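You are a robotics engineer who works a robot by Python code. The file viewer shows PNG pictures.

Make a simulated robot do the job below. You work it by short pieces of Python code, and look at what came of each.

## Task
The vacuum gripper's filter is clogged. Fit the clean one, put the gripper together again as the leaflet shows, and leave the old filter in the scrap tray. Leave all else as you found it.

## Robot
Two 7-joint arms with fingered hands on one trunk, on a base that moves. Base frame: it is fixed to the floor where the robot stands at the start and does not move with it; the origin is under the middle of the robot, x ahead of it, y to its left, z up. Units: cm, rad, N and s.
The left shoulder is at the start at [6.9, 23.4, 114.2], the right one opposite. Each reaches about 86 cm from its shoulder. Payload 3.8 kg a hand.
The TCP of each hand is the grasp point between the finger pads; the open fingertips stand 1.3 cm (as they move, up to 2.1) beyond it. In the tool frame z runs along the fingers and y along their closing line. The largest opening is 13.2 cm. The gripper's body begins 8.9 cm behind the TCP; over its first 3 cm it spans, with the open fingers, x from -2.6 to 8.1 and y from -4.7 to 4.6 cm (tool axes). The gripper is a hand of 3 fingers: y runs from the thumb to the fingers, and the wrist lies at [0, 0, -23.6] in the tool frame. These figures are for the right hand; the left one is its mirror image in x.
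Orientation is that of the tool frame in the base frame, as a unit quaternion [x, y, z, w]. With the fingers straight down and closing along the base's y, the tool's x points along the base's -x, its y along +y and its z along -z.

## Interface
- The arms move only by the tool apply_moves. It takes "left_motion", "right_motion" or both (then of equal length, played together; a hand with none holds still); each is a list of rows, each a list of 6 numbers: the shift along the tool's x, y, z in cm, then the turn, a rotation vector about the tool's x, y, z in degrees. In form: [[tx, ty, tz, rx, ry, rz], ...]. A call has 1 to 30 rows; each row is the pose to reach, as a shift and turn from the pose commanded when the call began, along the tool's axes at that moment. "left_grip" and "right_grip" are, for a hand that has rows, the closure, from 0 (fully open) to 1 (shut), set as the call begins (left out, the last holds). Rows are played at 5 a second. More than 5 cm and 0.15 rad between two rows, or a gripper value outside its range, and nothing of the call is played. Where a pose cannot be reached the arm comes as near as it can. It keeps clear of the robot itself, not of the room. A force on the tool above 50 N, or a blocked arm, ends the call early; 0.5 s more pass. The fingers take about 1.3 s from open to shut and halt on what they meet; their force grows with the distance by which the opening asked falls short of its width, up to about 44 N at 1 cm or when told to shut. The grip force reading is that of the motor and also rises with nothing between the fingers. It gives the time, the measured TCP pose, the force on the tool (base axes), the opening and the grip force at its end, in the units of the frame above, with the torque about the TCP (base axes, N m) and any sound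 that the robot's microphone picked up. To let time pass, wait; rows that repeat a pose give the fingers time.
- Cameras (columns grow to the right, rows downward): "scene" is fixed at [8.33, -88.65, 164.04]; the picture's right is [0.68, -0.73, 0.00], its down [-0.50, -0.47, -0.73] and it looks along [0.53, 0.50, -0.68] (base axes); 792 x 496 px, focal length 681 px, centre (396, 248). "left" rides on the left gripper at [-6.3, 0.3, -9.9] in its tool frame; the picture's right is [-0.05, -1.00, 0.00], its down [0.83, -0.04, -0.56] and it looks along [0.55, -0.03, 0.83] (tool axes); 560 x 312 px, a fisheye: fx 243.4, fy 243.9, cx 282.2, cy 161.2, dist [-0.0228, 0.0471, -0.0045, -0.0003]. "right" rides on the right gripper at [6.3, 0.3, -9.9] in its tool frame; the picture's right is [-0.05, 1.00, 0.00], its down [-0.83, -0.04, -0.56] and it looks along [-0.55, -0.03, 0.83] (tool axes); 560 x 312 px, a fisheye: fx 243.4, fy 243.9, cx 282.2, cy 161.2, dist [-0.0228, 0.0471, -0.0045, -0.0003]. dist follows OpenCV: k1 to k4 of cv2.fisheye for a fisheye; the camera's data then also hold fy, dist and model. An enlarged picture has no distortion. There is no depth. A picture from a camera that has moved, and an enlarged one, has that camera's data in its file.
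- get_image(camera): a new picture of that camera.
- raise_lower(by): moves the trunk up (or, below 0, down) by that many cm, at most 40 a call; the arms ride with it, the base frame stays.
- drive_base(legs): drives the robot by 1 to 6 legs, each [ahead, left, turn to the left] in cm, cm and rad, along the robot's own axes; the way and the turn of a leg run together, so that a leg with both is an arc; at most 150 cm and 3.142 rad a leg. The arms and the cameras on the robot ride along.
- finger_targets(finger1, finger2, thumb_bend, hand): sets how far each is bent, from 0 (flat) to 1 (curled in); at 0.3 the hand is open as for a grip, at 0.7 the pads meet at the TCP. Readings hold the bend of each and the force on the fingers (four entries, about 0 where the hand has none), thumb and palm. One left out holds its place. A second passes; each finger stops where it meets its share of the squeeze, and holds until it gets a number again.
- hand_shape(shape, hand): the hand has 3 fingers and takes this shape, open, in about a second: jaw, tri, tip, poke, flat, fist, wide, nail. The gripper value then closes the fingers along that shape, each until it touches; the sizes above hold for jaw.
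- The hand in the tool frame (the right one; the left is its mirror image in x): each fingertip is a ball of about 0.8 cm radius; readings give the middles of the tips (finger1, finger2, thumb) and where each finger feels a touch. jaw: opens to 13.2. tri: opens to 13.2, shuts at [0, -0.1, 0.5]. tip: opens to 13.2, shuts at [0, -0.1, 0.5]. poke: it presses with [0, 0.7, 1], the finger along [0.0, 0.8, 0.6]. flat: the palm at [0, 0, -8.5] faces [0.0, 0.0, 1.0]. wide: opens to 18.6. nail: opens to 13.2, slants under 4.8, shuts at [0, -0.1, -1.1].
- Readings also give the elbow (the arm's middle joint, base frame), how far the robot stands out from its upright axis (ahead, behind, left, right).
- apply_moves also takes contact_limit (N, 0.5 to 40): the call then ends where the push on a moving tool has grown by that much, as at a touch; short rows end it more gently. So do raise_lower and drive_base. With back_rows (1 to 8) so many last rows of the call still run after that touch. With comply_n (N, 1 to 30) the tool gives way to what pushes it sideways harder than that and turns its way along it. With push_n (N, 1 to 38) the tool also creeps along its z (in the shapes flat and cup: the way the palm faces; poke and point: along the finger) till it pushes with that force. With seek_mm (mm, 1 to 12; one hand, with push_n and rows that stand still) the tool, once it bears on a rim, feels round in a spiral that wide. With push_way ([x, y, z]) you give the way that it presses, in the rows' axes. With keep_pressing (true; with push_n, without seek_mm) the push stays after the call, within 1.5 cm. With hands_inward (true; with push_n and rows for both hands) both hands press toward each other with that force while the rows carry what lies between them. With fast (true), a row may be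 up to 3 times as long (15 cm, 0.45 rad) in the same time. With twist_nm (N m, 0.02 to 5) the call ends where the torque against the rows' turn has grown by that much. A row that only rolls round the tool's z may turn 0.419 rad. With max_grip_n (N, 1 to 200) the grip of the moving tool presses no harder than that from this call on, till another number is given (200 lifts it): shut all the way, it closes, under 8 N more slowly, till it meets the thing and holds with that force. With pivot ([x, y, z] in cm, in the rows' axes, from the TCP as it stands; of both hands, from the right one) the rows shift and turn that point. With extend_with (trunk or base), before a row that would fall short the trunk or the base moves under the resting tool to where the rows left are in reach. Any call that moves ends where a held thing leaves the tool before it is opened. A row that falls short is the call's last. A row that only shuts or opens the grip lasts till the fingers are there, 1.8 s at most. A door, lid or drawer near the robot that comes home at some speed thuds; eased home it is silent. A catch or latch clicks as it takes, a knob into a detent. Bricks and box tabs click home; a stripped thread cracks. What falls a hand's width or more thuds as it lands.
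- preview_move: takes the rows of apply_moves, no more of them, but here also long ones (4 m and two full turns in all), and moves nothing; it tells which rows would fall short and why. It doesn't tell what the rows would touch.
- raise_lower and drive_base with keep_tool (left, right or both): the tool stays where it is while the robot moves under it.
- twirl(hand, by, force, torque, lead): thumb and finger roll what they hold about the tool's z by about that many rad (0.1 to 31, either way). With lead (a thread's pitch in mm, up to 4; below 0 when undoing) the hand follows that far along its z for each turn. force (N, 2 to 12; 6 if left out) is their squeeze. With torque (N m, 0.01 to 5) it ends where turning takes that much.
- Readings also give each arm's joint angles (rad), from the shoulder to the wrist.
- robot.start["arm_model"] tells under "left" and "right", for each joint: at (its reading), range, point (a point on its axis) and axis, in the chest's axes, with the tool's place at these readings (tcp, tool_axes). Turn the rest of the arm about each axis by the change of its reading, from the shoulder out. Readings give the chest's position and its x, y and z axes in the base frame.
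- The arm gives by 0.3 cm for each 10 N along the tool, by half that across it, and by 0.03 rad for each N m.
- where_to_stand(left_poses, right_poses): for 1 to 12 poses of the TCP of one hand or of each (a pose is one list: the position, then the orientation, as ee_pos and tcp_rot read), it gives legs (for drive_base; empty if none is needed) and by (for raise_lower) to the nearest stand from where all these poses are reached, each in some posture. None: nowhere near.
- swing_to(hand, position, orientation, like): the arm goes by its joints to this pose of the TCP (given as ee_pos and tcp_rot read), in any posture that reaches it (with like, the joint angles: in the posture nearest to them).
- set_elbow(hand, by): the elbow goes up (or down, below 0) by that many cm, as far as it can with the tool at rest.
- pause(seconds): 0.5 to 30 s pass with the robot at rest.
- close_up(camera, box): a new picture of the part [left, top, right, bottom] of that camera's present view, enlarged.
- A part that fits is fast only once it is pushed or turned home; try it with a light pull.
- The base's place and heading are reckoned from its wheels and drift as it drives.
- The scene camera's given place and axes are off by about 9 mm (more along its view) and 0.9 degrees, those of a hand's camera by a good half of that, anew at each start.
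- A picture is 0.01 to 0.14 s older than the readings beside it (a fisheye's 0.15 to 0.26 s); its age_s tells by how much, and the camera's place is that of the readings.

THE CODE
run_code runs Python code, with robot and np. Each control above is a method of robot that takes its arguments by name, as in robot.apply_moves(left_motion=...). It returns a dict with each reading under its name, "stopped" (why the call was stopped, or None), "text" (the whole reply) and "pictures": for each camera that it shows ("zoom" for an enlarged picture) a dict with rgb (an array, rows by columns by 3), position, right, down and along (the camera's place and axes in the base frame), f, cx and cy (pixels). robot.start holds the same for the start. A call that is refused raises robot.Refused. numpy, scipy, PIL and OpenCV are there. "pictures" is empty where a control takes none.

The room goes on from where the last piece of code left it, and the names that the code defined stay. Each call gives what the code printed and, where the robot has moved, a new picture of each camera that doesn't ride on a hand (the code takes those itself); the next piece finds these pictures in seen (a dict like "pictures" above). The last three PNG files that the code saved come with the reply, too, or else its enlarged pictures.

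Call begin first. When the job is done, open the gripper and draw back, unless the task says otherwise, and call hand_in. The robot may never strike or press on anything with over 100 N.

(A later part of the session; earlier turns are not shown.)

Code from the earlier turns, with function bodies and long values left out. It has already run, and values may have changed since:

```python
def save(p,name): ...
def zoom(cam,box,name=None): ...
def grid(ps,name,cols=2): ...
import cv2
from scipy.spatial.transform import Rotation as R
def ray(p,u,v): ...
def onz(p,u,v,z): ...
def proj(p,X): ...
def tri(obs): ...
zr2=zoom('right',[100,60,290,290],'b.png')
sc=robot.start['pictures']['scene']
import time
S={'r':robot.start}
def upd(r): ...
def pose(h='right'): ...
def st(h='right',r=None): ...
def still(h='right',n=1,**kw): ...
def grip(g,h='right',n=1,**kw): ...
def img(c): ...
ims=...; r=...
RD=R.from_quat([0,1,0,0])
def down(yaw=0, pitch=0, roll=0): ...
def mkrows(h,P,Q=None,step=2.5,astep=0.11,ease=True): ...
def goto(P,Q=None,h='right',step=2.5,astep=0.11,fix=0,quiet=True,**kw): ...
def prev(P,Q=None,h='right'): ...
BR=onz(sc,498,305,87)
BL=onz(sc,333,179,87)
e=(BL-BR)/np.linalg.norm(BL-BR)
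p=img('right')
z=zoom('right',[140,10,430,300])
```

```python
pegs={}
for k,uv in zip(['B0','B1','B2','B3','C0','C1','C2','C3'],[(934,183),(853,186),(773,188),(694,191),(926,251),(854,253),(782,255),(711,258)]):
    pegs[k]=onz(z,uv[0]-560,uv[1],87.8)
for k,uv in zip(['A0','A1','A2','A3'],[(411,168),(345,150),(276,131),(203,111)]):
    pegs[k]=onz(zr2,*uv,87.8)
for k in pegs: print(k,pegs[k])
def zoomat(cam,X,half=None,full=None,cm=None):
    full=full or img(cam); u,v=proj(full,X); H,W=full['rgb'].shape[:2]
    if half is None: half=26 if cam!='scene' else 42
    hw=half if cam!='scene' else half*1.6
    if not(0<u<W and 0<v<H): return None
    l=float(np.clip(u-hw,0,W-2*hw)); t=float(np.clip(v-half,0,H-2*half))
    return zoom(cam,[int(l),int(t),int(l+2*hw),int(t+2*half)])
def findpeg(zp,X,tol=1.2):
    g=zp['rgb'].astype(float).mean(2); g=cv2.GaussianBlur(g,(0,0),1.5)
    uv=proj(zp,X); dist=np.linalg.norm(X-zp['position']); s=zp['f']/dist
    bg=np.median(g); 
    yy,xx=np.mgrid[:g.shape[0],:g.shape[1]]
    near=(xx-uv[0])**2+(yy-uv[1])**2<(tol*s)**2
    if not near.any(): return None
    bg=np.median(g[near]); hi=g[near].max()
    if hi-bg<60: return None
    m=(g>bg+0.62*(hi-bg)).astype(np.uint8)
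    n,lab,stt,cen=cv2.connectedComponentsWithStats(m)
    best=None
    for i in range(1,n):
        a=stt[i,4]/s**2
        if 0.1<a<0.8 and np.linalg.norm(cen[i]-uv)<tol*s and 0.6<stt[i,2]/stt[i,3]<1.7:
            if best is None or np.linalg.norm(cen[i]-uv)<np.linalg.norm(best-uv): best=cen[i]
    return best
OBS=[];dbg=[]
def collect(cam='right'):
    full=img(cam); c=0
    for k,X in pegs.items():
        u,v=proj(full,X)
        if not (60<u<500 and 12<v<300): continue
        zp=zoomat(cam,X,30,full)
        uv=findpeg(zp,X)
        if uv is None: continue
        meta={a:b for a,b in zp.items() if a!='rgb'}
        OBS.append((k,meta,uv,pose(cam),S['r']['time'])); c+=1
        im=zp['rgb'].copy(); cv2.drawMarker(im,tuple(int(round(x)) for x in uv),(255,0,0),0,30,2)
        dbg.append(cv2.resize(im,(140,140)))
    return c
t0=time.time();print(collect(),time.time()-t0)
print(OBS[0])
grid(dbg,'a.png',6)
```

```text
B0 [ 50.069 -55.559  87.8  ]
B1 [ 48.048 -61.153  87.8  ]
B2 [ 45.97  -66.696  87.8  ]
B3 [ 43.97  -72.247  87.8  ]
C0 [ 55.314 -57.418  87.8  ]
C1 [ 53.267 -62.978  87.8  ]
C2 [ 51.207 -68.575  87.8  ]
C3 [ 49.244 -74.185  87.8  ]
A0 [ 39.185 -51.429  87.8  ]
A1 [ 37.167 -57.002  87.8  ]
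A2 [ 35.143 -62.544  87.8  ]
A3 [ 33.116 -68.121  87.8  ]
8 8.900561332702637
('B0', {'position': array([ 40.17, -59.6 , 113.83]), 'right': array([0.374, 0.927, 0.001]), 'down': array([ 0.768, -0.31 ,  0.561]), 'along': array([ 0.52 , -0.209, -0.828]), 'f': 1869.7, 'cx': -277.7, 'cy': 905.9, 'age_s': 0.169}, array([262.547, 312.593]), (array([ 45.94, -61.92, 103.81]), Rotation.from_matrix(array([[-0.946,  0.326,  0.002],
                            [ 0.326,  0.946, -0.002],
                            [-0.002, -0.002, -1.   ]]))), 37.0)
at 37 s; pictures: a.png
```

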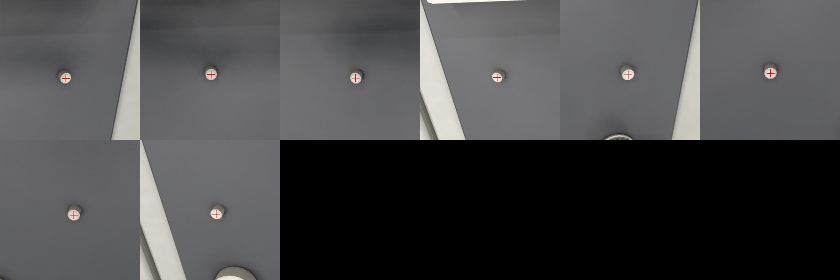

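```python
views=[([42,-62,96],down(-19)),([47,-64,96],down(30)),([47,-66,99],down(70)),([45,-62,103],down(20,15,0)),([44,-62,97],down(-19,-20,0)),
([45,-62,97],down(-65)),([45,-62,101],down(-110)),([44,-63,97],down(-19,0,18)),([44,-63,98],down(-19,0,-18)),([36,-60,102],down(-19,10,0))]
dbg=[]
for P,Q in views:
    t=prev(P,Q)
    if not t.startswith('every'): print('skip',P,t[:150]); continue
    goto(P,Q); upd(robot.pause(seconds=0.5)); print(P,pose()[0],collect())
grid(dbg,'a.png',12)
```

```text
[42, -62, 96] [ 42.02 -62.11  96.29] 12
[47, -64, 96] [ 47.01 -64.06  95.75] 10
[47, -66, 99] [ 46.99 -65.98  99.13] 11
[45, -62, 103] [ 44.93 -61.93 102.97] 11
[44, -62, 97] [ 44.05 -62.02  96.92] 8
[45, -62, 97] [ 44.88 -61.86  97.04] 10
[45, -62, 101] [ 45.16 -61.97 101.  ] 10
[44, -63, 97] [ 43.96 -63.1   97.09] 7
[44, -63, 98] [ 43.97 -62.88  97.97] 7
[36, -60, 102] [ 36.21 -60.08 102.05] 12
at 62 s; pictures: scene, a.png
```

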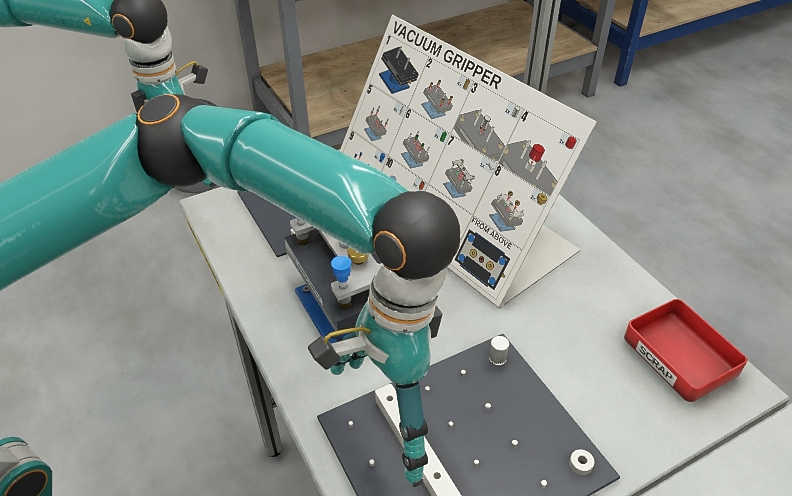

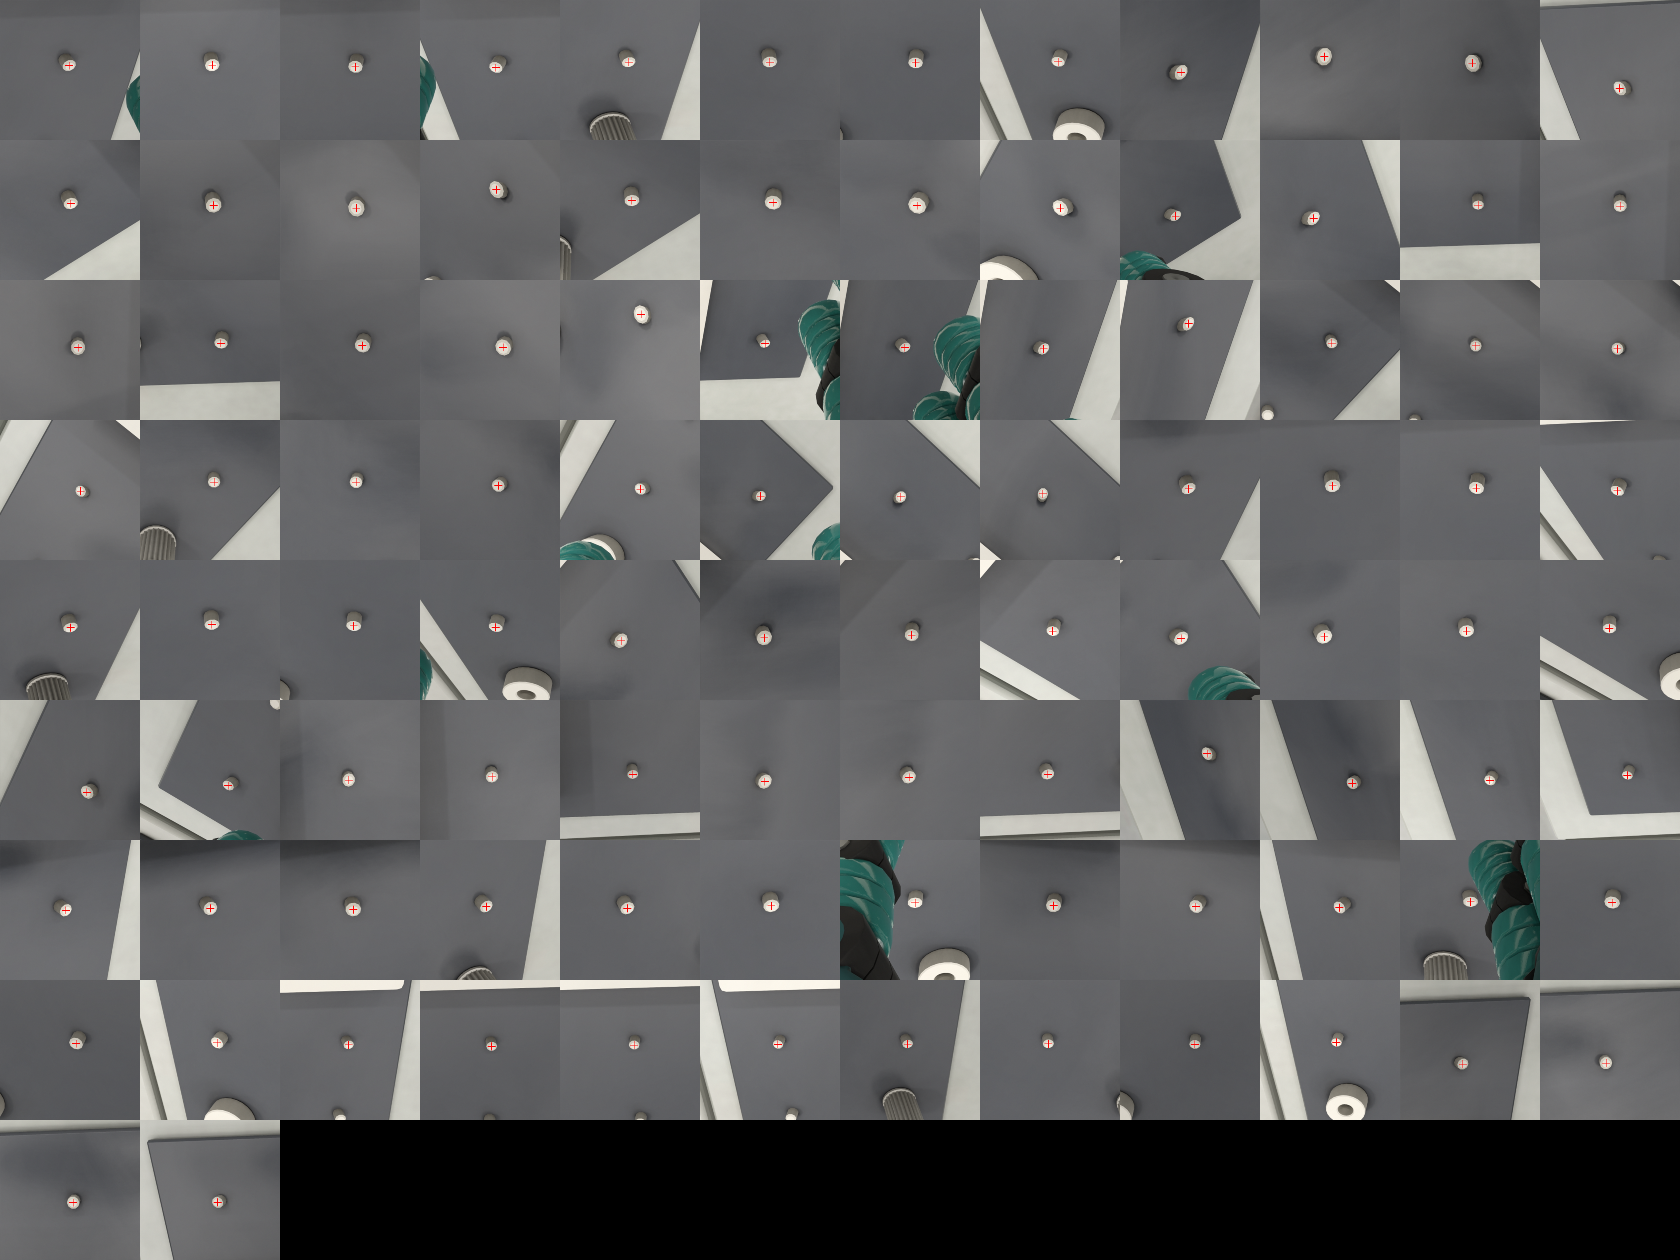

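```python
from scipy.optimize import least_squares
CAL={'right':np.zeros(6),'left':np.zeros(6),'scene':np.zeros(6)}
def corr(p,c):
    M=np.c_[p['right'],p['down'],p['along']]
    U,_,Vt=np.linalg.svd(M); M=U@Vt
    q=dict(p); q['position']=np.array(p['position'])+M@c[:3]
    M2=M@R.from_rotvec(c[3:6]).as_matrix(); q['right'],q['down'],q['along']=M2.T
    return q
keys=list(pegs)
def res(x,obs=OBS):
    out=[]
    for k,m,uv,ps,t in obs:
        i=keys.index(k); X=x[6+3*i:9+3*i]; q=corr(m,x[:6])
        out+=list((proj(q,X)-uv)/q['f']*np.linalg.norm(X-q['position']))
    return np.array(out)
x0=np.r_[np.zeros(6),np.concatenate([pegs[k] for k in keys])]
s=least_squares(res,x0,loss='soft_l1',f_scale=0.05)
print(s.x[:3],np.degrees(s.x[3:6]),'rms',np.sqrt(np.mean(res(s.x)**2)), 'before',np.sqrt(np.mean(res(x0)**2)))
for i,k in enumerate(keys): print(k,s.x[6+3*i:9+3*i])
rr=res(s.x).reshape(-1,2); T=np.array([o[4] for o in OBS])
for t in np.unique(T): print(t,rr[T==t].mean(0),rr[T==t].std(0))
cov=np.linalg.inv(s.jac.T@s.jac)*np.mean(rr**2); print(np.sqrt(np.diag(cov))[:9])
```

```text
[-0.156 -0.088  0.184] [ 0.077 -0.388  0.352] rms 0.07746270386841396 before 0.3011988816957342
B0 [ 49.927 -55.73   87.37 ]
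B1 [ 47.845 -61.308  87.339]
B2 [ 45.759 -66.913  87.334]
B3 [ 43.68  -72.547  87.291]
C0 [ 55.197 -57.648  87.296]
C1 [ 53.091 -63.26   87.305]
C2 [ 51.01  -68.874  87.287]
C3 [ 48.932 -74.511  87.251]
A0 [ 39.461 -51.811  87.4  ]
A1 [ 37.372 -57.413  87.398]
A2 [ 35.296 -63.021  87.481]
A3 [ 33.213 -68.613  87.442]
37.0 [-0.004 -0.252] [0.014 0.006]
38.7 [-0.056  0.032] [0.016 0.019]
41.2 [ 0.08  -0.011] [0.021 0.014]
43.6 [ 0.006 -0.016] [0.031 0.024]
46.3 [0.018 0.141] [0.012 0.011]
48.9 [-0.11   0.028] [0.023 0.016]
51.4 [ 0.05  -0.098] [0.03  0.018]
53.8 [0.021 0.002] [0.015 0.028]
57.8 [-0.018  0.012] [0.012 0.009]
59.8 [-0.088  0.06 ] [0.03  0.028]
61.6 [ 0.004 -0.027] [0.038 0.023]
[0.086 0.094 0.076 0.003 0.003 0.002 0.078 0.054 0.145]
at 62 s; pictures: none, as the robot has not moved
```

```python
CAL['right']=s.x[:6].copy()
for i,k in enumerate(keys): pegs[k]=s.x[6+3*i:9+3*i].copy()
goto([45,-64,95],down(-19))
def multi(zp):
    q=corr(zp,CAL['right']); out={}
    for k,X in pegs.items():
        uv=proj(q,X)
        if 15<uv[0]<545 and 15<uv[1]<545:
            w=findpeg(q,X,0.9)
            if w is not None: out[k]=w
    return q,out
EXP=[];cum=np.zeros(3)
rng=np.random.default_rng(0)
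moves=[[0,0,0],[0,0,0],[.1,0,0],[.1,0,0],[.1,0,0],[-.1,0,0],[-.1,0,0],[0,.1,0],[0,.1,0],[0,-.1,0],[1,0,0],[-1,0,0],[0,1,0],[0,-1,0],[0,0,-2],[0,0,2],[-.1,-.1,0]]
for m in moves:
    r=upd(robot.apply_moves(right_motion=[list(map(float,m))+[0,0,0]])); upd(robot.pause(seconds=0.5)); cum=cum+m
    zp=zoom('right',[150,30,410,290]); q,o=multi(zp)
    # camera shift that explains the pegs, with rotation held at the first view's
    if not EXP: q0=q; p0,R0=pose()
    def f(t):
        qq=dict(q0); qq['position']=q0['position']+t
        return np.concatenate([proj(qq,pegs[k])-o[k] for k in o])
    t=least_squares(f,np.zeros(3)).x
    if not EXP: t0=t
    EXP.append((cum.copy(),pose(),o,q))
    print('cmd',cum,'meas',R0.inv().apply(pose()[0]-p0),'seen',R0.inv().apply(t-t0),'rot',np.degrees((R0.inv()*pose()[1]).as_rotvec()),len(o))
```

```text
cmd [0. 0. 0.] meas [0. 0. 0.] seen [0. 0. 0.] rot [0. 0. 0.] 8
cmd [0. 0. 0.] meas [ 0.   -0.   -0.01] seen [ 0.004  0.007 -0.003] rot [0. 0. 0.] 8
cmd [0.1 0.  0. ] meas [-0.036  0.203 -0.031] seen [ 0.092  0.046 -0.001] rot [0. 0. 0.] 8
cmd [0.2 0.  0. ] meas [-0.026  0.199 -0.031] seen [ 0.088  0.052 -0.005] rot [0. 0. 0.] 8
cmd [0.3 0.  0. ] meas [ 0.167  0.175 -0.141] seen [ 0.183  0.096 -0.103] rot [0. 0. 0.] 8
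cmd [0.2 0.  0. ] meas [ 0.051 -0.007 -0.13 ] seen [ 0.093  0.058 -0.107] rot [0. 0. 0.] 8
cmd [0.1 0.  0. ] meas [-0.047  0.292 -0.001] seen [ 0.046  0.135 -0.102] rot [0. 0. 0.] 8
cmd [0.1 0.1 0. ] meas [-0.01   0.183 -0.111] seen [-0.012  0.238 -0.107] rot [0. 0. 0.] 8
cmd [0.1 0.2 0. ] meas [-0.09   0.38  -0.102] seen [ 0.03   0.365 -0.106] rot [0. 0. 0.] 8
cmd [0.1 0.1 0. ] meas [ 0.047  0.195 -0.051] seen [-0.01   0.245 -0.109] rot [0. 0. 0.] 8
cmd [1.1 0.1 0. ] meas [ 0.987  0.314 -0.08 ] seen [ 1.084  0.226 -0.027] rot [ 0.113 -0.019 -0.113] 8
cmd [0.1 0.1 0. ] meas [0.065 0.126 0.05 ] seen [0.088 0.208 0.027] rot [ 0.113 -0.019 -0.113] 8
cmd [0.1 1.1 0. ] meas [ 0.074  1.191 -0.015] seen [0.085 1.177 0.014] rot [ 0.113 -0.019 -0.113] 8
cmd [0.1 0.1 0. ] meas [0.086 0.066 0.05 ] seen [ 0.132  0.161 -0.002] rot [ 0.113 -0.019 -0.113] 8
cmd [ 0.1  0.1 -2. ] meas [-0.058  0.213 -2.081] seen [ 0.06   0.142 -2.03 ] rot [ 0.113 -0.019 -0.113] 8
cmd [0.1 0.1 0. ] meas [-0.15   0.179  0.009] seen [-0.016  0.094 -0.046] rot [ 0.113 -0.019 -0.113] 8
cmd [0. 0. 0.] meas [-0.072  0.035 -0.15 ] seen [-0.094  0.066 -0.066] rot [-0.019 -0.113 -0.113] 8
at 80 s; pictures: scene, 265_zoom.png, 268_zoom.png, 271_zoom.png
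```

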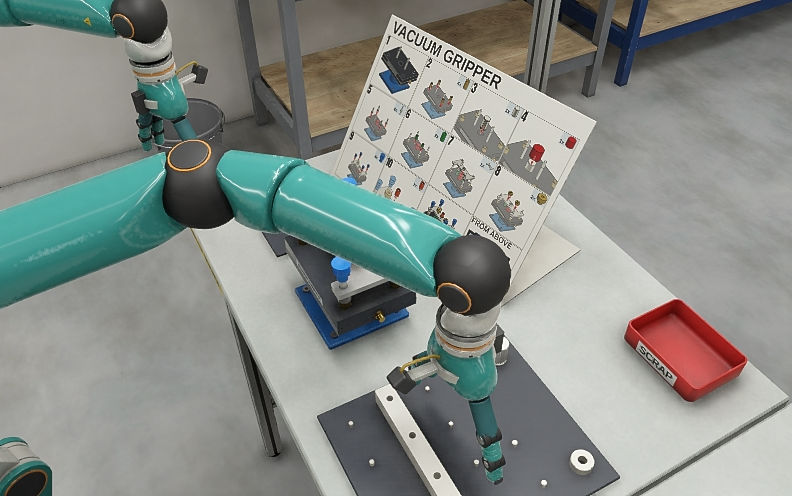

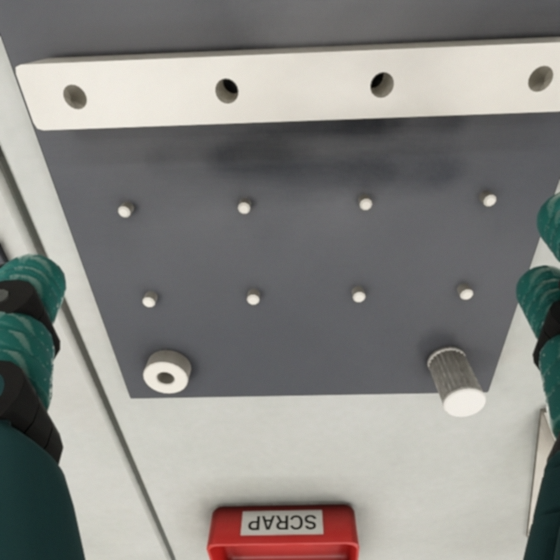

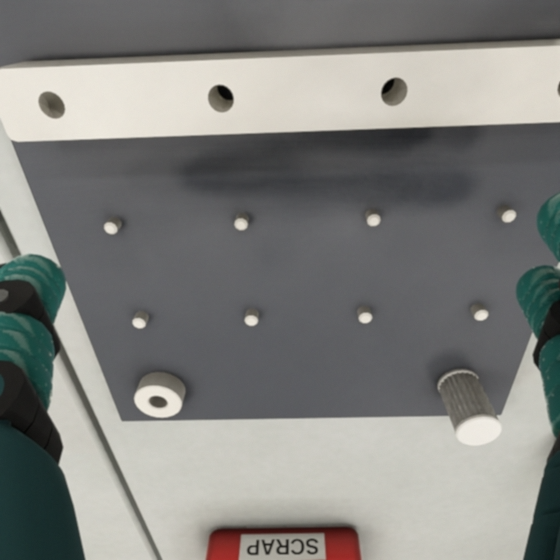

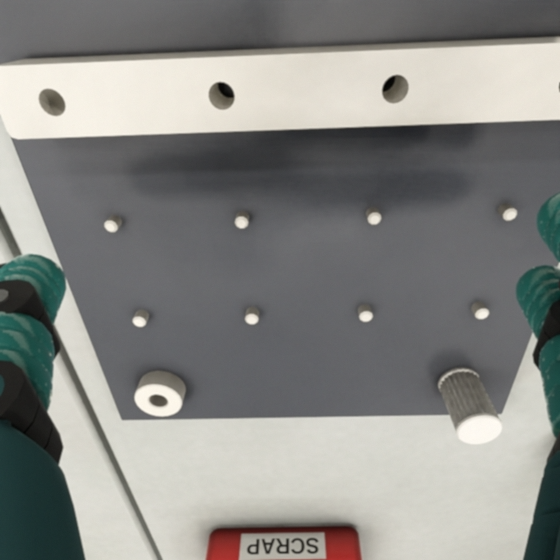

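```python
def meta(p): return {a:b for a,b in p.items() if a!='rgb'}
def perturb(p,tcp,e):
    # e: shift (base) and small turn (base) about the TCP
    q=dict(p); Rr=R.from_rotvec(e[3:6])
    q['position']=tcp+e[:3]+Rr.apply(np.array(p['position'])-tcp)
    for a in ('right','down','along'): q[a]=Rr.apply(p[a])
    return q
def BA(obs,P0,cal0,fixcal=False,st_=0.06,sr=0.0015,so=0.015):
    ks=list(P0); ts=sorted(set(o[4] for o in obs)); nk=len(ks)
    def f(x):
        out=[]; c=cal0 if fixcal else x[:6]
        E=x[6+3*nk:].reshape(-1,6)
        for k,m,uv,ps,t in obs:
            i=ks.index(k); X=x[6+3*i:9+3*i]; q=corr(perturb(m,ps[0],E[ts.index(t)]),c)
            out+=list((proj(q,X)-uv)/q['f']*np.linalg.norm(X-q['position'])/so)
        return np.r_[out,(E/np.array([st_]*3+[sr]*3)).ravel(),(x[:6]-(cal0 if fixcal else 0))/np.array([.4]*3+[.008]*3)]
    x0=np.r_[cal0,np.concatenate([P0[k] for k in ks]),np.zeros(6*len(ts))]
    s=least_squares(f,x0,loss='soft_l1',f_scale=2.5,x_scale='jac',max_nfev=15)
    cov=np.linalg.inv(s.jac.T@s.jac)
    return s.x[:6],{k:s.x[6+3*i:9+3*i] for i,k in enumerate(ks)},dict(zip(ts,s.x[6+3*nk:].reshape(-1,6))),s.fun[:2*len(obs)].reshape(-1,2)*so,np.sqrt(np.diag(cov))
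c,Pn,E,rr,sd=BA(OBS,pegs,CAL['right'])
print(c[:3],np.degrees(c[3:]),'sd',sd[:9],'rms',rr.std())
for k in Pn: print(k,Pn[k])
for t in E: print(t,E[t][:3],np.degrees(E[t][3:]))
CAL['right']=c; pegs.update(Pn)
goto([45,-62,112],down(-19))
goto([50,-35,112],down(-19)); upd(robot.pause(seconds=0.5))
p=img('right'); z=zoom('right',[170,40,400,270],'b.png'); save(p,'a.png'); V1=(z,pose(),S['r']['time'])
```

```text
[-0.117 -0.2    0.262] [-0.147 -0.456  0.191] sd [0.044 0.068 0.104 0.001 0.002 0.003 0.044 0.047 0.13 ] rms 0.0031826207146581466
B0 [ 49.902 -55.734  87.353]
B1 [ 47.835 -61.32   87.353]
B2 [ 45.763 -66.906  87.362]
B3 [ 43.696 -72.494  87.364]
C0 [ 55.122 -57.661  87.346]
C1 [ 53.051 -63.252  87.354]
C2 [ 50.982 -68.84   87.355]
C3 [ 48.911 -74.429  87.36 ]
A0 [ 39.464 -51.868  87.34 ]
A1 [ 37.395 -57.455  87.342]
A2 [ 35.325 -63.048  87.352]
A3 [ 33.257 -68.638  87.358]
37.0 [-0.186  0.076 -0.073] [ 0.09   0.127 -0.009]
38.7 [ 0.016 -0.059  0.012] [-0.035 -0.067 -0.092]
41.2 [-0.02   0.058 -0.016] [0.041 0.029 0.052]
43.6 [-0.019  0.019 -0.076] [-0.006 -0.018  0.102]
46.3 [0.086 0.045 0.044] [ 0.008 -0.054 -0.063]
48.9 [-0.007 -0.091  0.023] [-0.025 -0.007 -0.067]
51.4 [ 0.028  0.086 -0.001] [ 0.032  0.024 -0.001]
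53.8 [ 0.033 -0.012 -0.015] [-0.025 -0.042 -0.039]
57.8 [-0.004 -0.025  0.019] [-0.023 -0.022 -0.003]
59.8 [ 0.071 -0.104 -0.002] [-0.082 -0.007  0.055]
61.6 [-0.049 -0.004  0.082] [0.034 0.031 0.044]
at 84 s; pictures: scene, b.png, a.png
```

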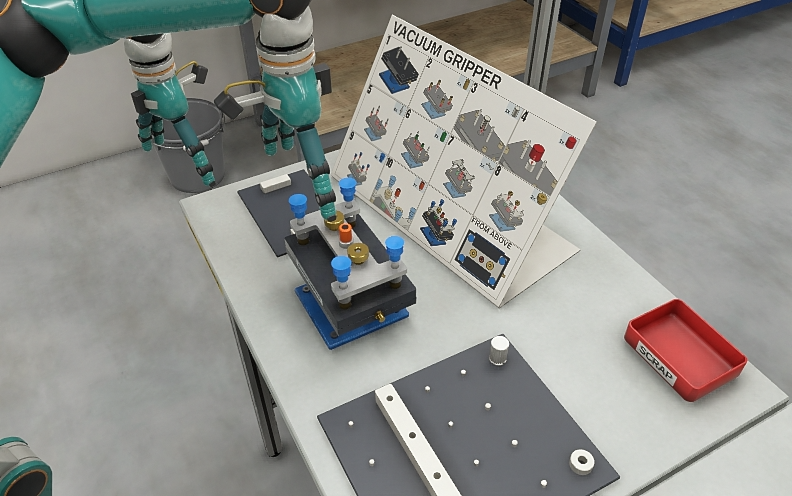

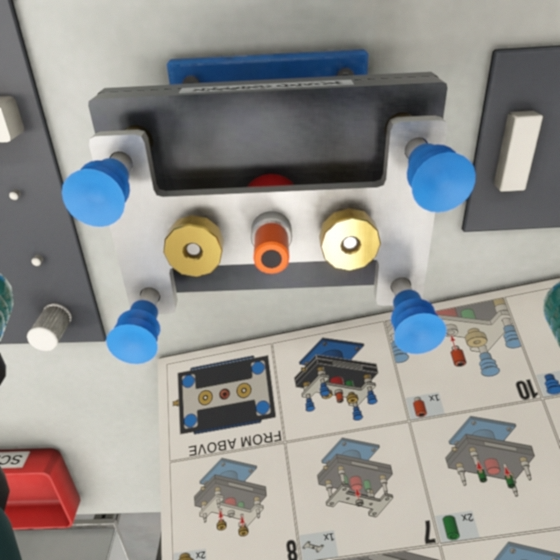

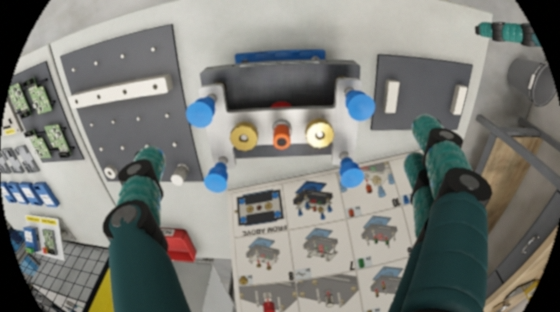

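```python
def C(p,cam='right'): return corr(p,CAL[cam])
ap={'cupNL':[52.6,-28.4,103.2],'cupFL':[60.1,-31,103.2],'cupFR':[55.4,-44.2,103.2],'cupNR':[48,-41.6,103.2],'sens':[54,-36.3,102],'nutL':[55.3,-32.5,100.7],'nutR':[52.7,-40,100.7]}
SV=[]
def survey(names,half=30,P=None):
    P=P or ap
    upd(robot.pause(seconds=0.5)); full=img('right'); d={}
    for k in names:
        zp=zoomat('right',P[k],half,full)
        if zp is not None: d[k]=zp
    SV.append((d,pose(),S['r']['time'],full)); return d
d1=survey(list(ap))
goto([47,-34,107],down(-19,-25)); d2=survey(list(ap))
goto([53,-37,112],down(-19)); goto([55,-38,111],down(50)); d3=survey(list(ap))
goto([53,-34,112],down(-95)); d4=survey(list(ap))
ims=[]
for d in (d1,d2,d3,d4):
    ims+=[cv2.resize(d[k]['rgb'],(280,280),interpolation=cv2.INTER_AREA) if k in d else np.zeros((280,280,3),np.uint8) for k in ap]
grid(ims,'a.png',7); grid([s_[3] for s_ in SV],'b.png')
```

```text
at 97 s; pictures: scene, a.png, b.png
```

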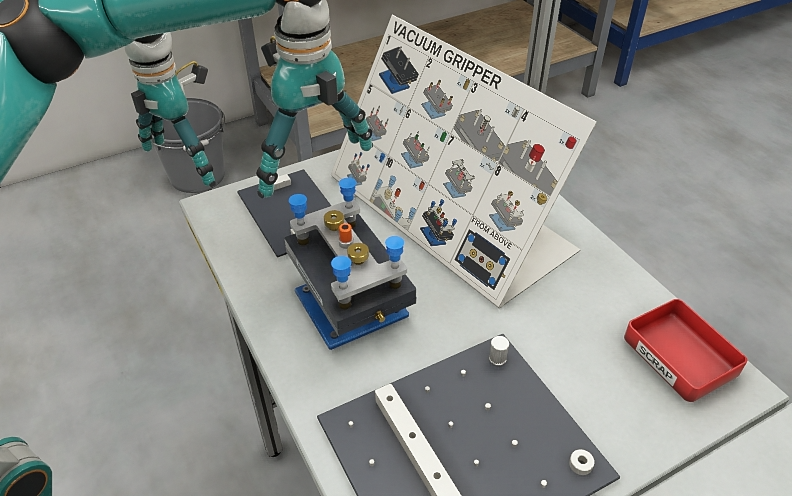

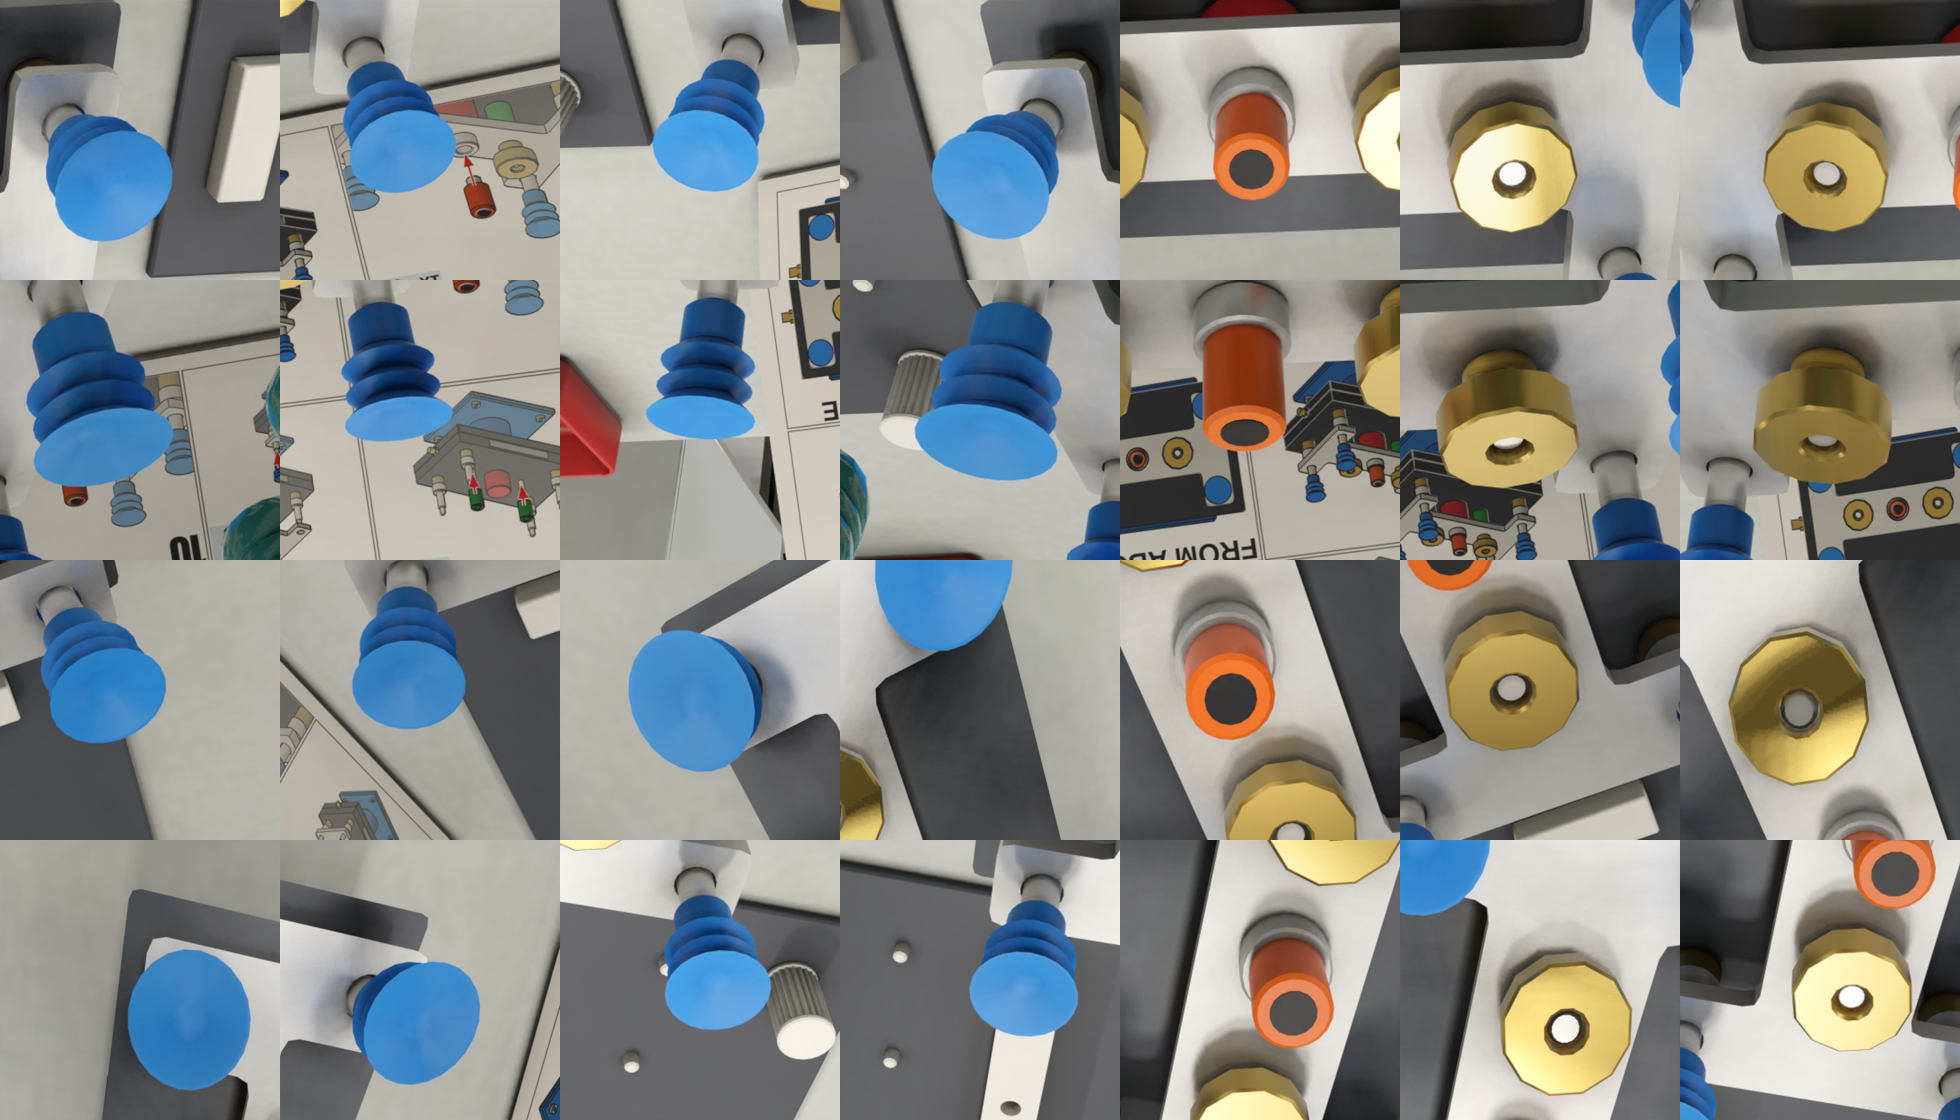

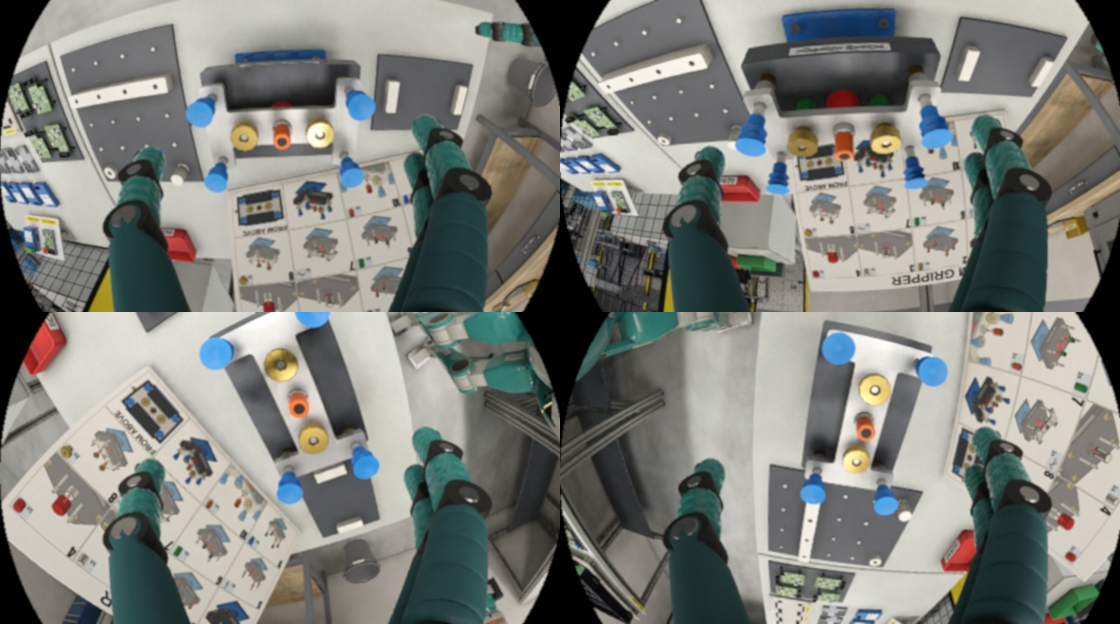

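```python
from scipy.ndimage import map_coordinates, gaussian_filter
from scipy.optimize import minimize
def projN(p,X):
    X=np.array(X,float)-p['position']; c=np.stack([X@p['right'],X@p['down'],X@p['along']],-1)
    if p.get('model')=='fisheye':
        K=np.array([[p['f'],0,p['cx']],[0,p['fy'],p['cy']],[0,0,1.]])
        return cv2.fisheye.distortPoints((c[...,:2]/c[...,2:]).reshape(-1,1,2),K,np.array(p['dist'],float)).reshape(X.shape[:-1]+(2,))
    return np.stack([p['cx']+p['f']*c[...,0]/c[...,2],p['cy']+p['f']*c[...,1]/c[...,2]],-1)
def rectify(q,X0,half=2.5,ppc=60,ax=None):
    n=int(2*half*ppc)+1; g=(np.arange(n)-(n-1)/2)/ppc
    a,b=ax if ax is not None else (np.array([0,-1.,0]),np.array([-1.,0,0]))
    G=np.array(X0,float)+g[None,:,None]*a+g[:,None,None]*b
    uv=projN(q,G).astype(np.float32)
    return cv2.remap(q['rgb'],uv[...,0],uv[...,1],cv2.INTER_LINEAR,borderMode=cv2.BORDER_REPLICATE),a,b
def circ(q,X0,r0,dr=0.12,search=0.6,ax=None,arc=None,sign=0):
    ppc=60; half=r0+dr+search+0.2
    im,a,b=rectify(q,X0,half,ppc,ax); n=im.shape[0]; c0=(n-1)/2
    L=cv2.cvtColor(im,cv2.COLOR_RGB2LAB).astype(float)
    gx=[gaussian_filter(L[...,i],1.3,order=(0,1)) for i in range(3)]; gy=[gaussian_filter(L[...,i],1.3,order=(1,0)) for i in range(3)]
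    th=np.linspace(0,2*np.pi,72,endpoint=False) if arc is None else np.linspace(arc[0],arc[1],48)
    cs,sn=np.cos(th),np.sin(th)
    def score(cx,cy,r,order=1):
        x=c0+ppc*(np.asarray(cx)[...,None]+np.asarray(r)[...,None]*cs); y=c0+ppc*(np.asarray(cy)[...,None]+np.asarray(r)[...,None]*sn)
        v=[map_coordinates(gx[i],[y,x],order=order)*cs+map_coordinates(gy[i],[y,x],order=order)*sn for i in range(3)]
        m=np.sqrt(sum(w**2 for w in v))
        if sign: m=m*(np.sign(v[0])==sign)
        return np.sqrt(m).mean(-1)
    g=np.arange(-search,search+1e-6,0.025); rs=np.arange(r0-dr,r0+dr+1e-6,0.025)
    A=np.meshgrid(g,g,rs,indexing='ij'); sc_=score(*A,order=0); i=np.unravel_index(sc_.argmax(),sc_.shape)
    x=np.array([A[0][i],A[1][i],A[2][i]])
    s=minimize(lambda x:-score(x[0],x[1],np.clip(x[2],r0-dr,r0+dr)),x,method='Nelder-Mead',options=dict(initial_simplex=np.vstack([x,x+0.015*np.eye(3)]),xatol=1e-3,fatol=1e-4))
    x=s.x; x[2]=np.clip(x[2],r0-dr,r0+dr); X=np.array(X0,float)+x[0]*a+x[1]*b
    im=im.copy(); 
    for t in th[::2]: cv2.circle(im,(int(round(c0+ppc*(x[0]+x[2]*np.cos(t)))),int(round(c0+ppc*(x[1]+x[2]*np.sin(t))))),1,(255,0,0),-1)
    return X,x[2],-s.fun,cv2.resize(im,(200,200),interpolation=cv2.INTER_AREA)
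# first guesses from clicks in the tiles of views 1 and 2
cl={'cupNL':((113,179),(103,167)),'cupFL':((122,151),(119,138)),'cupFR':((146,150),(140,137)),'cupNR':((150,175),(146,162)),'sens':((131,168),(123,153)),'nutL':((114,180),(110,168)),'nutR':((146,181),(142,168))}
for k,(a,b) in cl.items():
    X,e=tri([(C(d1[k]),2*a[0],2*a[1]),(C(d2[k]),2*b[0],2*b[1])]); ap[k]=X; print(k,X,e)
rad={'cup':1.25,'sen':0.45,'nut':1.45}
ims=[];OB2=[]
for d,ps,t,_ in SV:
    for k in ap:
        q=C(d[k]); X,r_,sc_,im=circ(q,ap[k],rad[k[:3]],0.2,0.45); ims.append(im); print(t,k,X,round(r_,3),round(sc_,2))
        OB2.append((k,meta(d[k]),proj(q,X),ps,t))
grid(ims,'a.png',7)
```

```text
cupNL [ 52.932 -29.175 102.994] [0.016, 0.016]
cupFL [ 60.33  -31.712 102.828] [0.004, 0.004]
cupFR [ 55.642 -44.926 102.822] [0.037, 0.037]
cupNR [ 48.236 -42.161 103.029] [0.021, 0.021]
sens [ 54.379 -37.058 101.679] [0.036, 0.036]
nutL [ 55.813 -33.476 100.462] [0.011, 0.011]
nutR [ 53.253 -40.688 100.517] [0.032, 0.032]
85.0 cupNL [ 53.129 -29.198 102.994] 1.231 4.01
85.0 cupFL [ 60.377 -31.709 102.828] 1.245 3.8
85.0 cupFR [ 55.702 -44.927 102.822] 1.244 4.08
85.0 cupNR [ 48.479 -42.282 103.029] 1.232 4.14
85.0 sens [ 54.424 -37.03  101.679] 0.495 5.27
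85.0 nutL [ 55.801 -33.465 100.462] 1.36 5.13
85.0 nutR [ 53.223 -40.674 100.517] 1.367 3.97
86.6 cupNL [ 52.998 -29.214 102.994] 1.232 3.76
86.6 cupFL [ 60.419 -31.75  102.828] 1.247 3.54
86.6 cupFR [ 55.698 -44.988 102.822] 1.247 3.65
86.6 cupNR [ 48.3   -42.211 103.029] 1.221 4.21
86.6 sens [ 54.373 -37.059 101.679] 0.501 5.25
86.6 nutL [ 55.934 -33.531 100.462] 1.371 4.1
86.6 nutR [ 53.19  -40.691 100.517] 1.428 3.11
91.1 cupNL [ 53.2   -29.19  102.994] 1.233 3.84
91.1 cupFL [ 60.386 -31.601 102.828] 1.244 3.9
91.1 cupFR [ 55.73  -44.801 102.822] 1.246 3.9
91.1 cupNR [ 48.578 -42.276 103.029] 1.238 2.73
91.1 sens [ 54.463 -36.951 101.679] 0.491 5.78
91.1 nutL [ 55.788 -33.282 100.462] 1.375 3.23
91.1 nutR [ 53.205 -40.52  100.517] 1.416 3.83
96.8 cupNL [ 53.092 -29.092 102.994] 1.232 4.39
96.8 cupFL [ 60.232 -31.632 102.828] 1.239 4.13
96.8 cupFR [ 55.556 -44.797 102.822] 1.242 4.34
96.8 cupNR [ 48.473 -42.1   103.029] 1.228 4.39
96.8 sens [ 54.321 -36.919 101.679] 0.493 5.06
96.8 nutL [ 55.602 -33.406 100.462] 1.351 4.63
96.8 nutR [ 53.052 -40.555 100.517] 1.345 4.48
at 97 s; pictures: a.png
```

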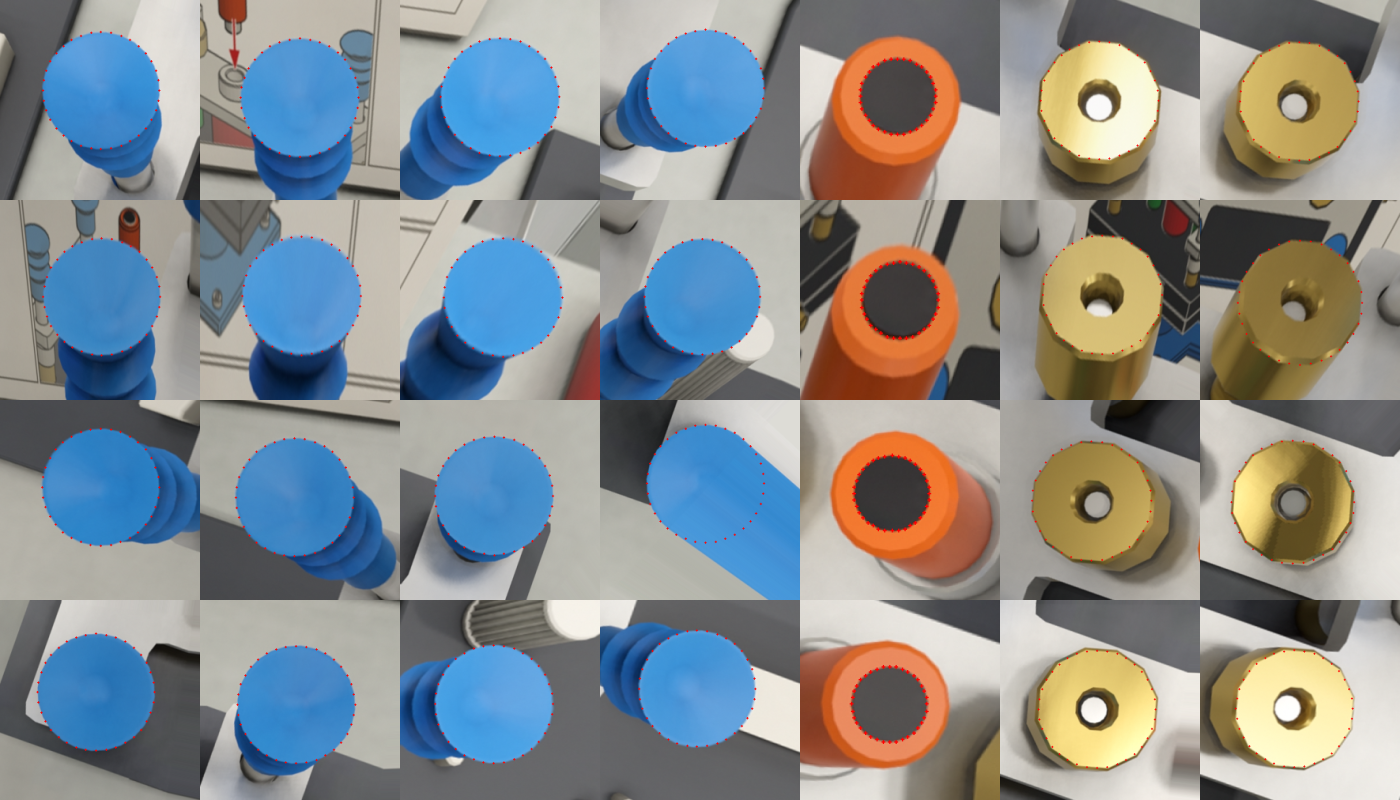

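```python
OB2=[o for o in OB2 if not (o[0]=='cupNR' and o[4]==91.1) and not (o[0].startswith('nut') and o[4]==86.6 and o[0]=='nutR')]
allP=dict(pegs); allP.update(ap)
c,Pn,E,rr,sd=BA(OBS+OB2,allP,CAL['right'])
print(c[:3],np.degrees(c[3:]),'sd',sd[:9],'rms',rr.std())
for k in Pn: print(k,Pn[k])
d=lambda a,b:round(np.linalg.norm(Pn[a]-Pn[b]),3)
print(d('B0','B3')/3,d('cupNL','cupNR'),d('cupFL','cupFR'),d('cupNL','cupFL'),d('cupNR','cupFR'),d('nutL','nutR'))
v=Pn['cupNL']+Pn['cupFL']-Pn['cupNR']-Pn['cupFR']; print('yaw',np.degrees(np.arctan2(-v[0],v[1])))
CAL['right']=c
for k in pegs: pegs[k]=Pn[k]
for k in ap: ap[k]=Pn[k]
EV=E
def CV(i,k): 
    d,ps,t,full=SV[i]; return C(perturb(d[k] if k else full,ps[0],EV[t]))
def side(q,X0,half=3,ppc=70,name=None,zc=None):
    # picture on the upright plane through X0 that faces the camera, with height ticks
    v=np.array(X0,float)-q['position']; v[2]=0; v/=np.linalg.norm(v); a=np.array([v[1],-v[0],0]); b=np.array([0,0,-1.])
    X=np.array(X0,float); 
    if zc is not None: X[2]=zc
    im,_,_=rectify(q,X,half,ppc,(a,b)); im=im.copy(); c0=(im.shape[0]-1)/2
    for z in np.arange(np.ceil((X[2]-half)*2)/2,X[2]+half,0.5):
        y=int(round(c0-(z-X[2])*ppc)); cv2.line(im,(0,y),(12,y),(255,0,0),1); cv2.line(im,(int(c0)-3,y),(int(c0)+3,y),(255,0,0),1)
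        if z%1==0: cv2.putText(im,'%d'%z,(14,y+4),0,0.4,(255,0,0),1)
    for x in np.arange(-np.floor(half),half,0.5): xx=int(round(c0+x*ppc)); cv2.line(im,(xx,0),(xx,14 if x%1==0 else 7),(255,0,0),1)
    return im
grid([side(CV(1,k),ap[k],3,70,zc=ap[k][2]-1.7) for k in ('cupFL','cupFR','cupNL','sens','nutL','nutR')],'a.png',3)
```

```text
[-0.109 -0.202  0.258] [-0.147 -0.447  0.203] sd [0.039 0.059 0.101 0.001 0.002 0.003 0.043 0.044 0.116] rms 0.003343620070450229
B0 [ 49.905 -55.731  87.354]
B1 [ 47.836 -61.318  87.353]
B2 [ 45.764 -66.904  87.362]
B3 [ 43.696 -72.492  87.363]
C0 [ 55.126 -57.659  87.347]
C1 [ 53.052 -63.25   87.354]
C2 [ 50.983 -68.839  87.355]
C3 [ 48.911 -74.427  87.36 ]
A0 [ 39.466 -51.864  87.344]
A1 [ 37.396 -57.451  87.343]
A2 [ 35.326 -63.043  87.351]
A3 [ 33.257 -68.634  87.357]
cupNL [ 53.155 -29.156 102.889]
cupFL [ 60.302 -31.687 102.874]
cupFR [ 55.639 -44.855 102.864]
cupNR [ 48.488 -42.323 102.869]
sens [ 54.397 -37.002 101.668]
nutL [ 55.667 -33.428 100.65 ]
nutR [ 53.129 -40.585 100.63 ]
5.957999999999999 13.969 13.97 7.582 7.586 7.594
yaw -19.50737802205217
at 97 s; pictures: a.png
```

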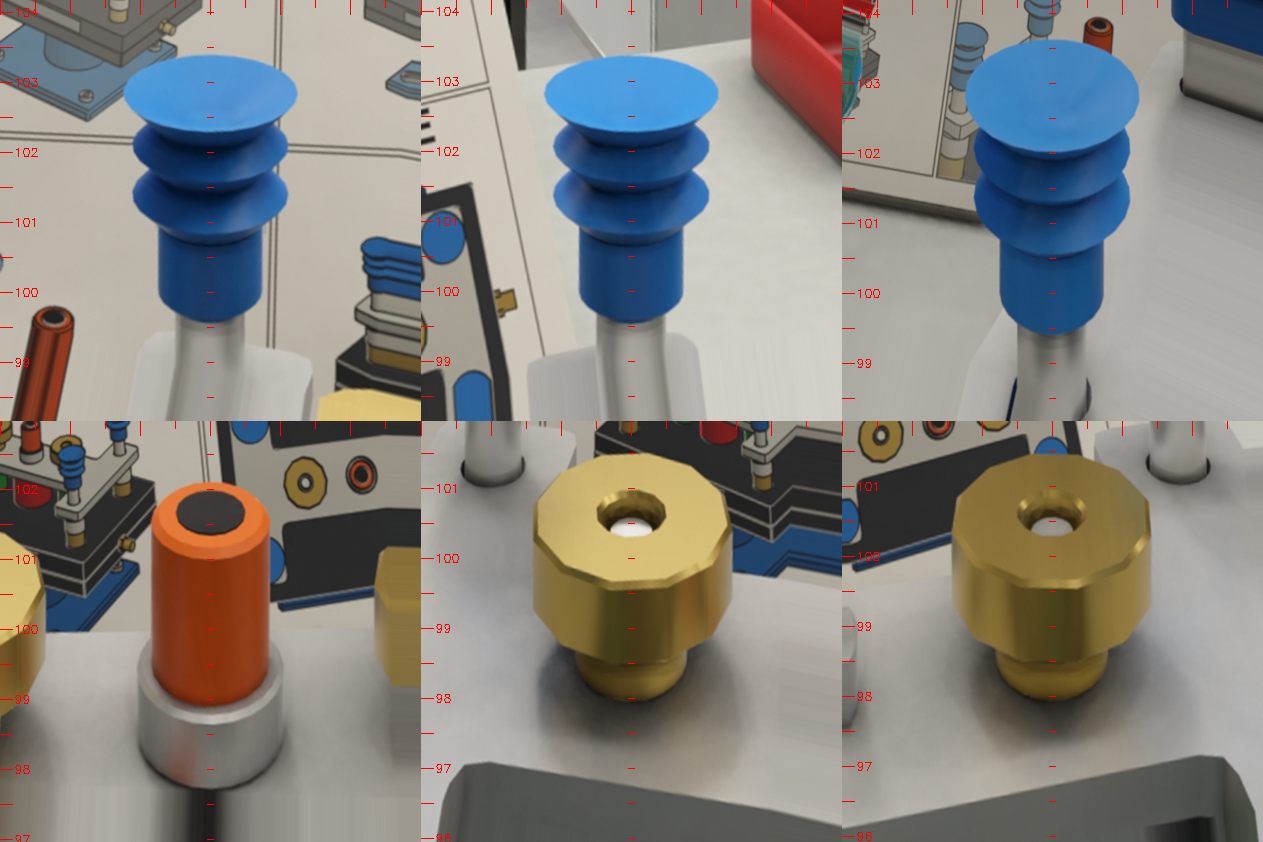

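```python
YAW=-19.5
def rel(d,h='right',rot=(0,0,0),n=1,**kw):
    # shift d given in base axes
    dt=pose(h)[1].inv().apply(np.array(d,float))
    rows=[list(map(float,np.r_[dt*k/n,np.array(rot,float)*k/n])) for k in range(1,n+1)]
    r=upd(robot.apply_moves(**{h+'_motion':rows},**kw))
    if r['stopped']: print('STOPPED:',r['stopped'])
    return r
def totool(X,h='right'):
    p,q=pose(h); return q.inv().apply(np.array(X)-p)
def tcp_for(X,Q,off):
    return np.array(X,float)-Q.apply(off)
def look(X,half=30,cam='right'):
    full=img(cam); fq=C(full,cam); u,v=proj(fq,X); H,W=full['rgb'].shape[:2]
    hw=half if cam!='scene' else half*1.6
    l=float(np.clip(u-hw,0,W-2*hw)); t=float(np.clip(v-half,0,H-2*half))
    return C(zoom(cam,[int(l),int(t),int(l+2*hw),int(t+2*half)]),cam)
def settle(): return upd(robot.pause(seconds=0.5))
Q=down(YAW-90)
grip(0.7)
goto(tcp_for([*ap['sens'][:2],105],Q,[0,0.2,0]),Q); settle()
q=look(ap['sens'],40); X,r_,sc_,im=circ(q,ap['sens'],0.5,0.05,0.4); print(X,r_,sc_,totool(X))
st(); grid([q,im,img('right')],'a.png',3)
```

```text
[ 54.33  -36.945 101.668] 0.4923234236885713 5.135766555787985 [-0.001  0.114  3.362]
t=100.9 right pos [54.22, -36.9, 105.03] yaw -109.7 zax [ 0.001 -0.002 -1.   ] F [0.2, -0.1, -0.2] M [-0.03, 0.04, -0.01] open 3.95 gf 0.0 ff [0.1, 0.0, 0.1, 0.1, 0.0, 0.0] tips [[1.19, 2.86, 0.54], [-1.11, 2.8, 0.52], [0.04, -2.86, 0.41]]
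at 101 s; pictures: scene, a.png
```

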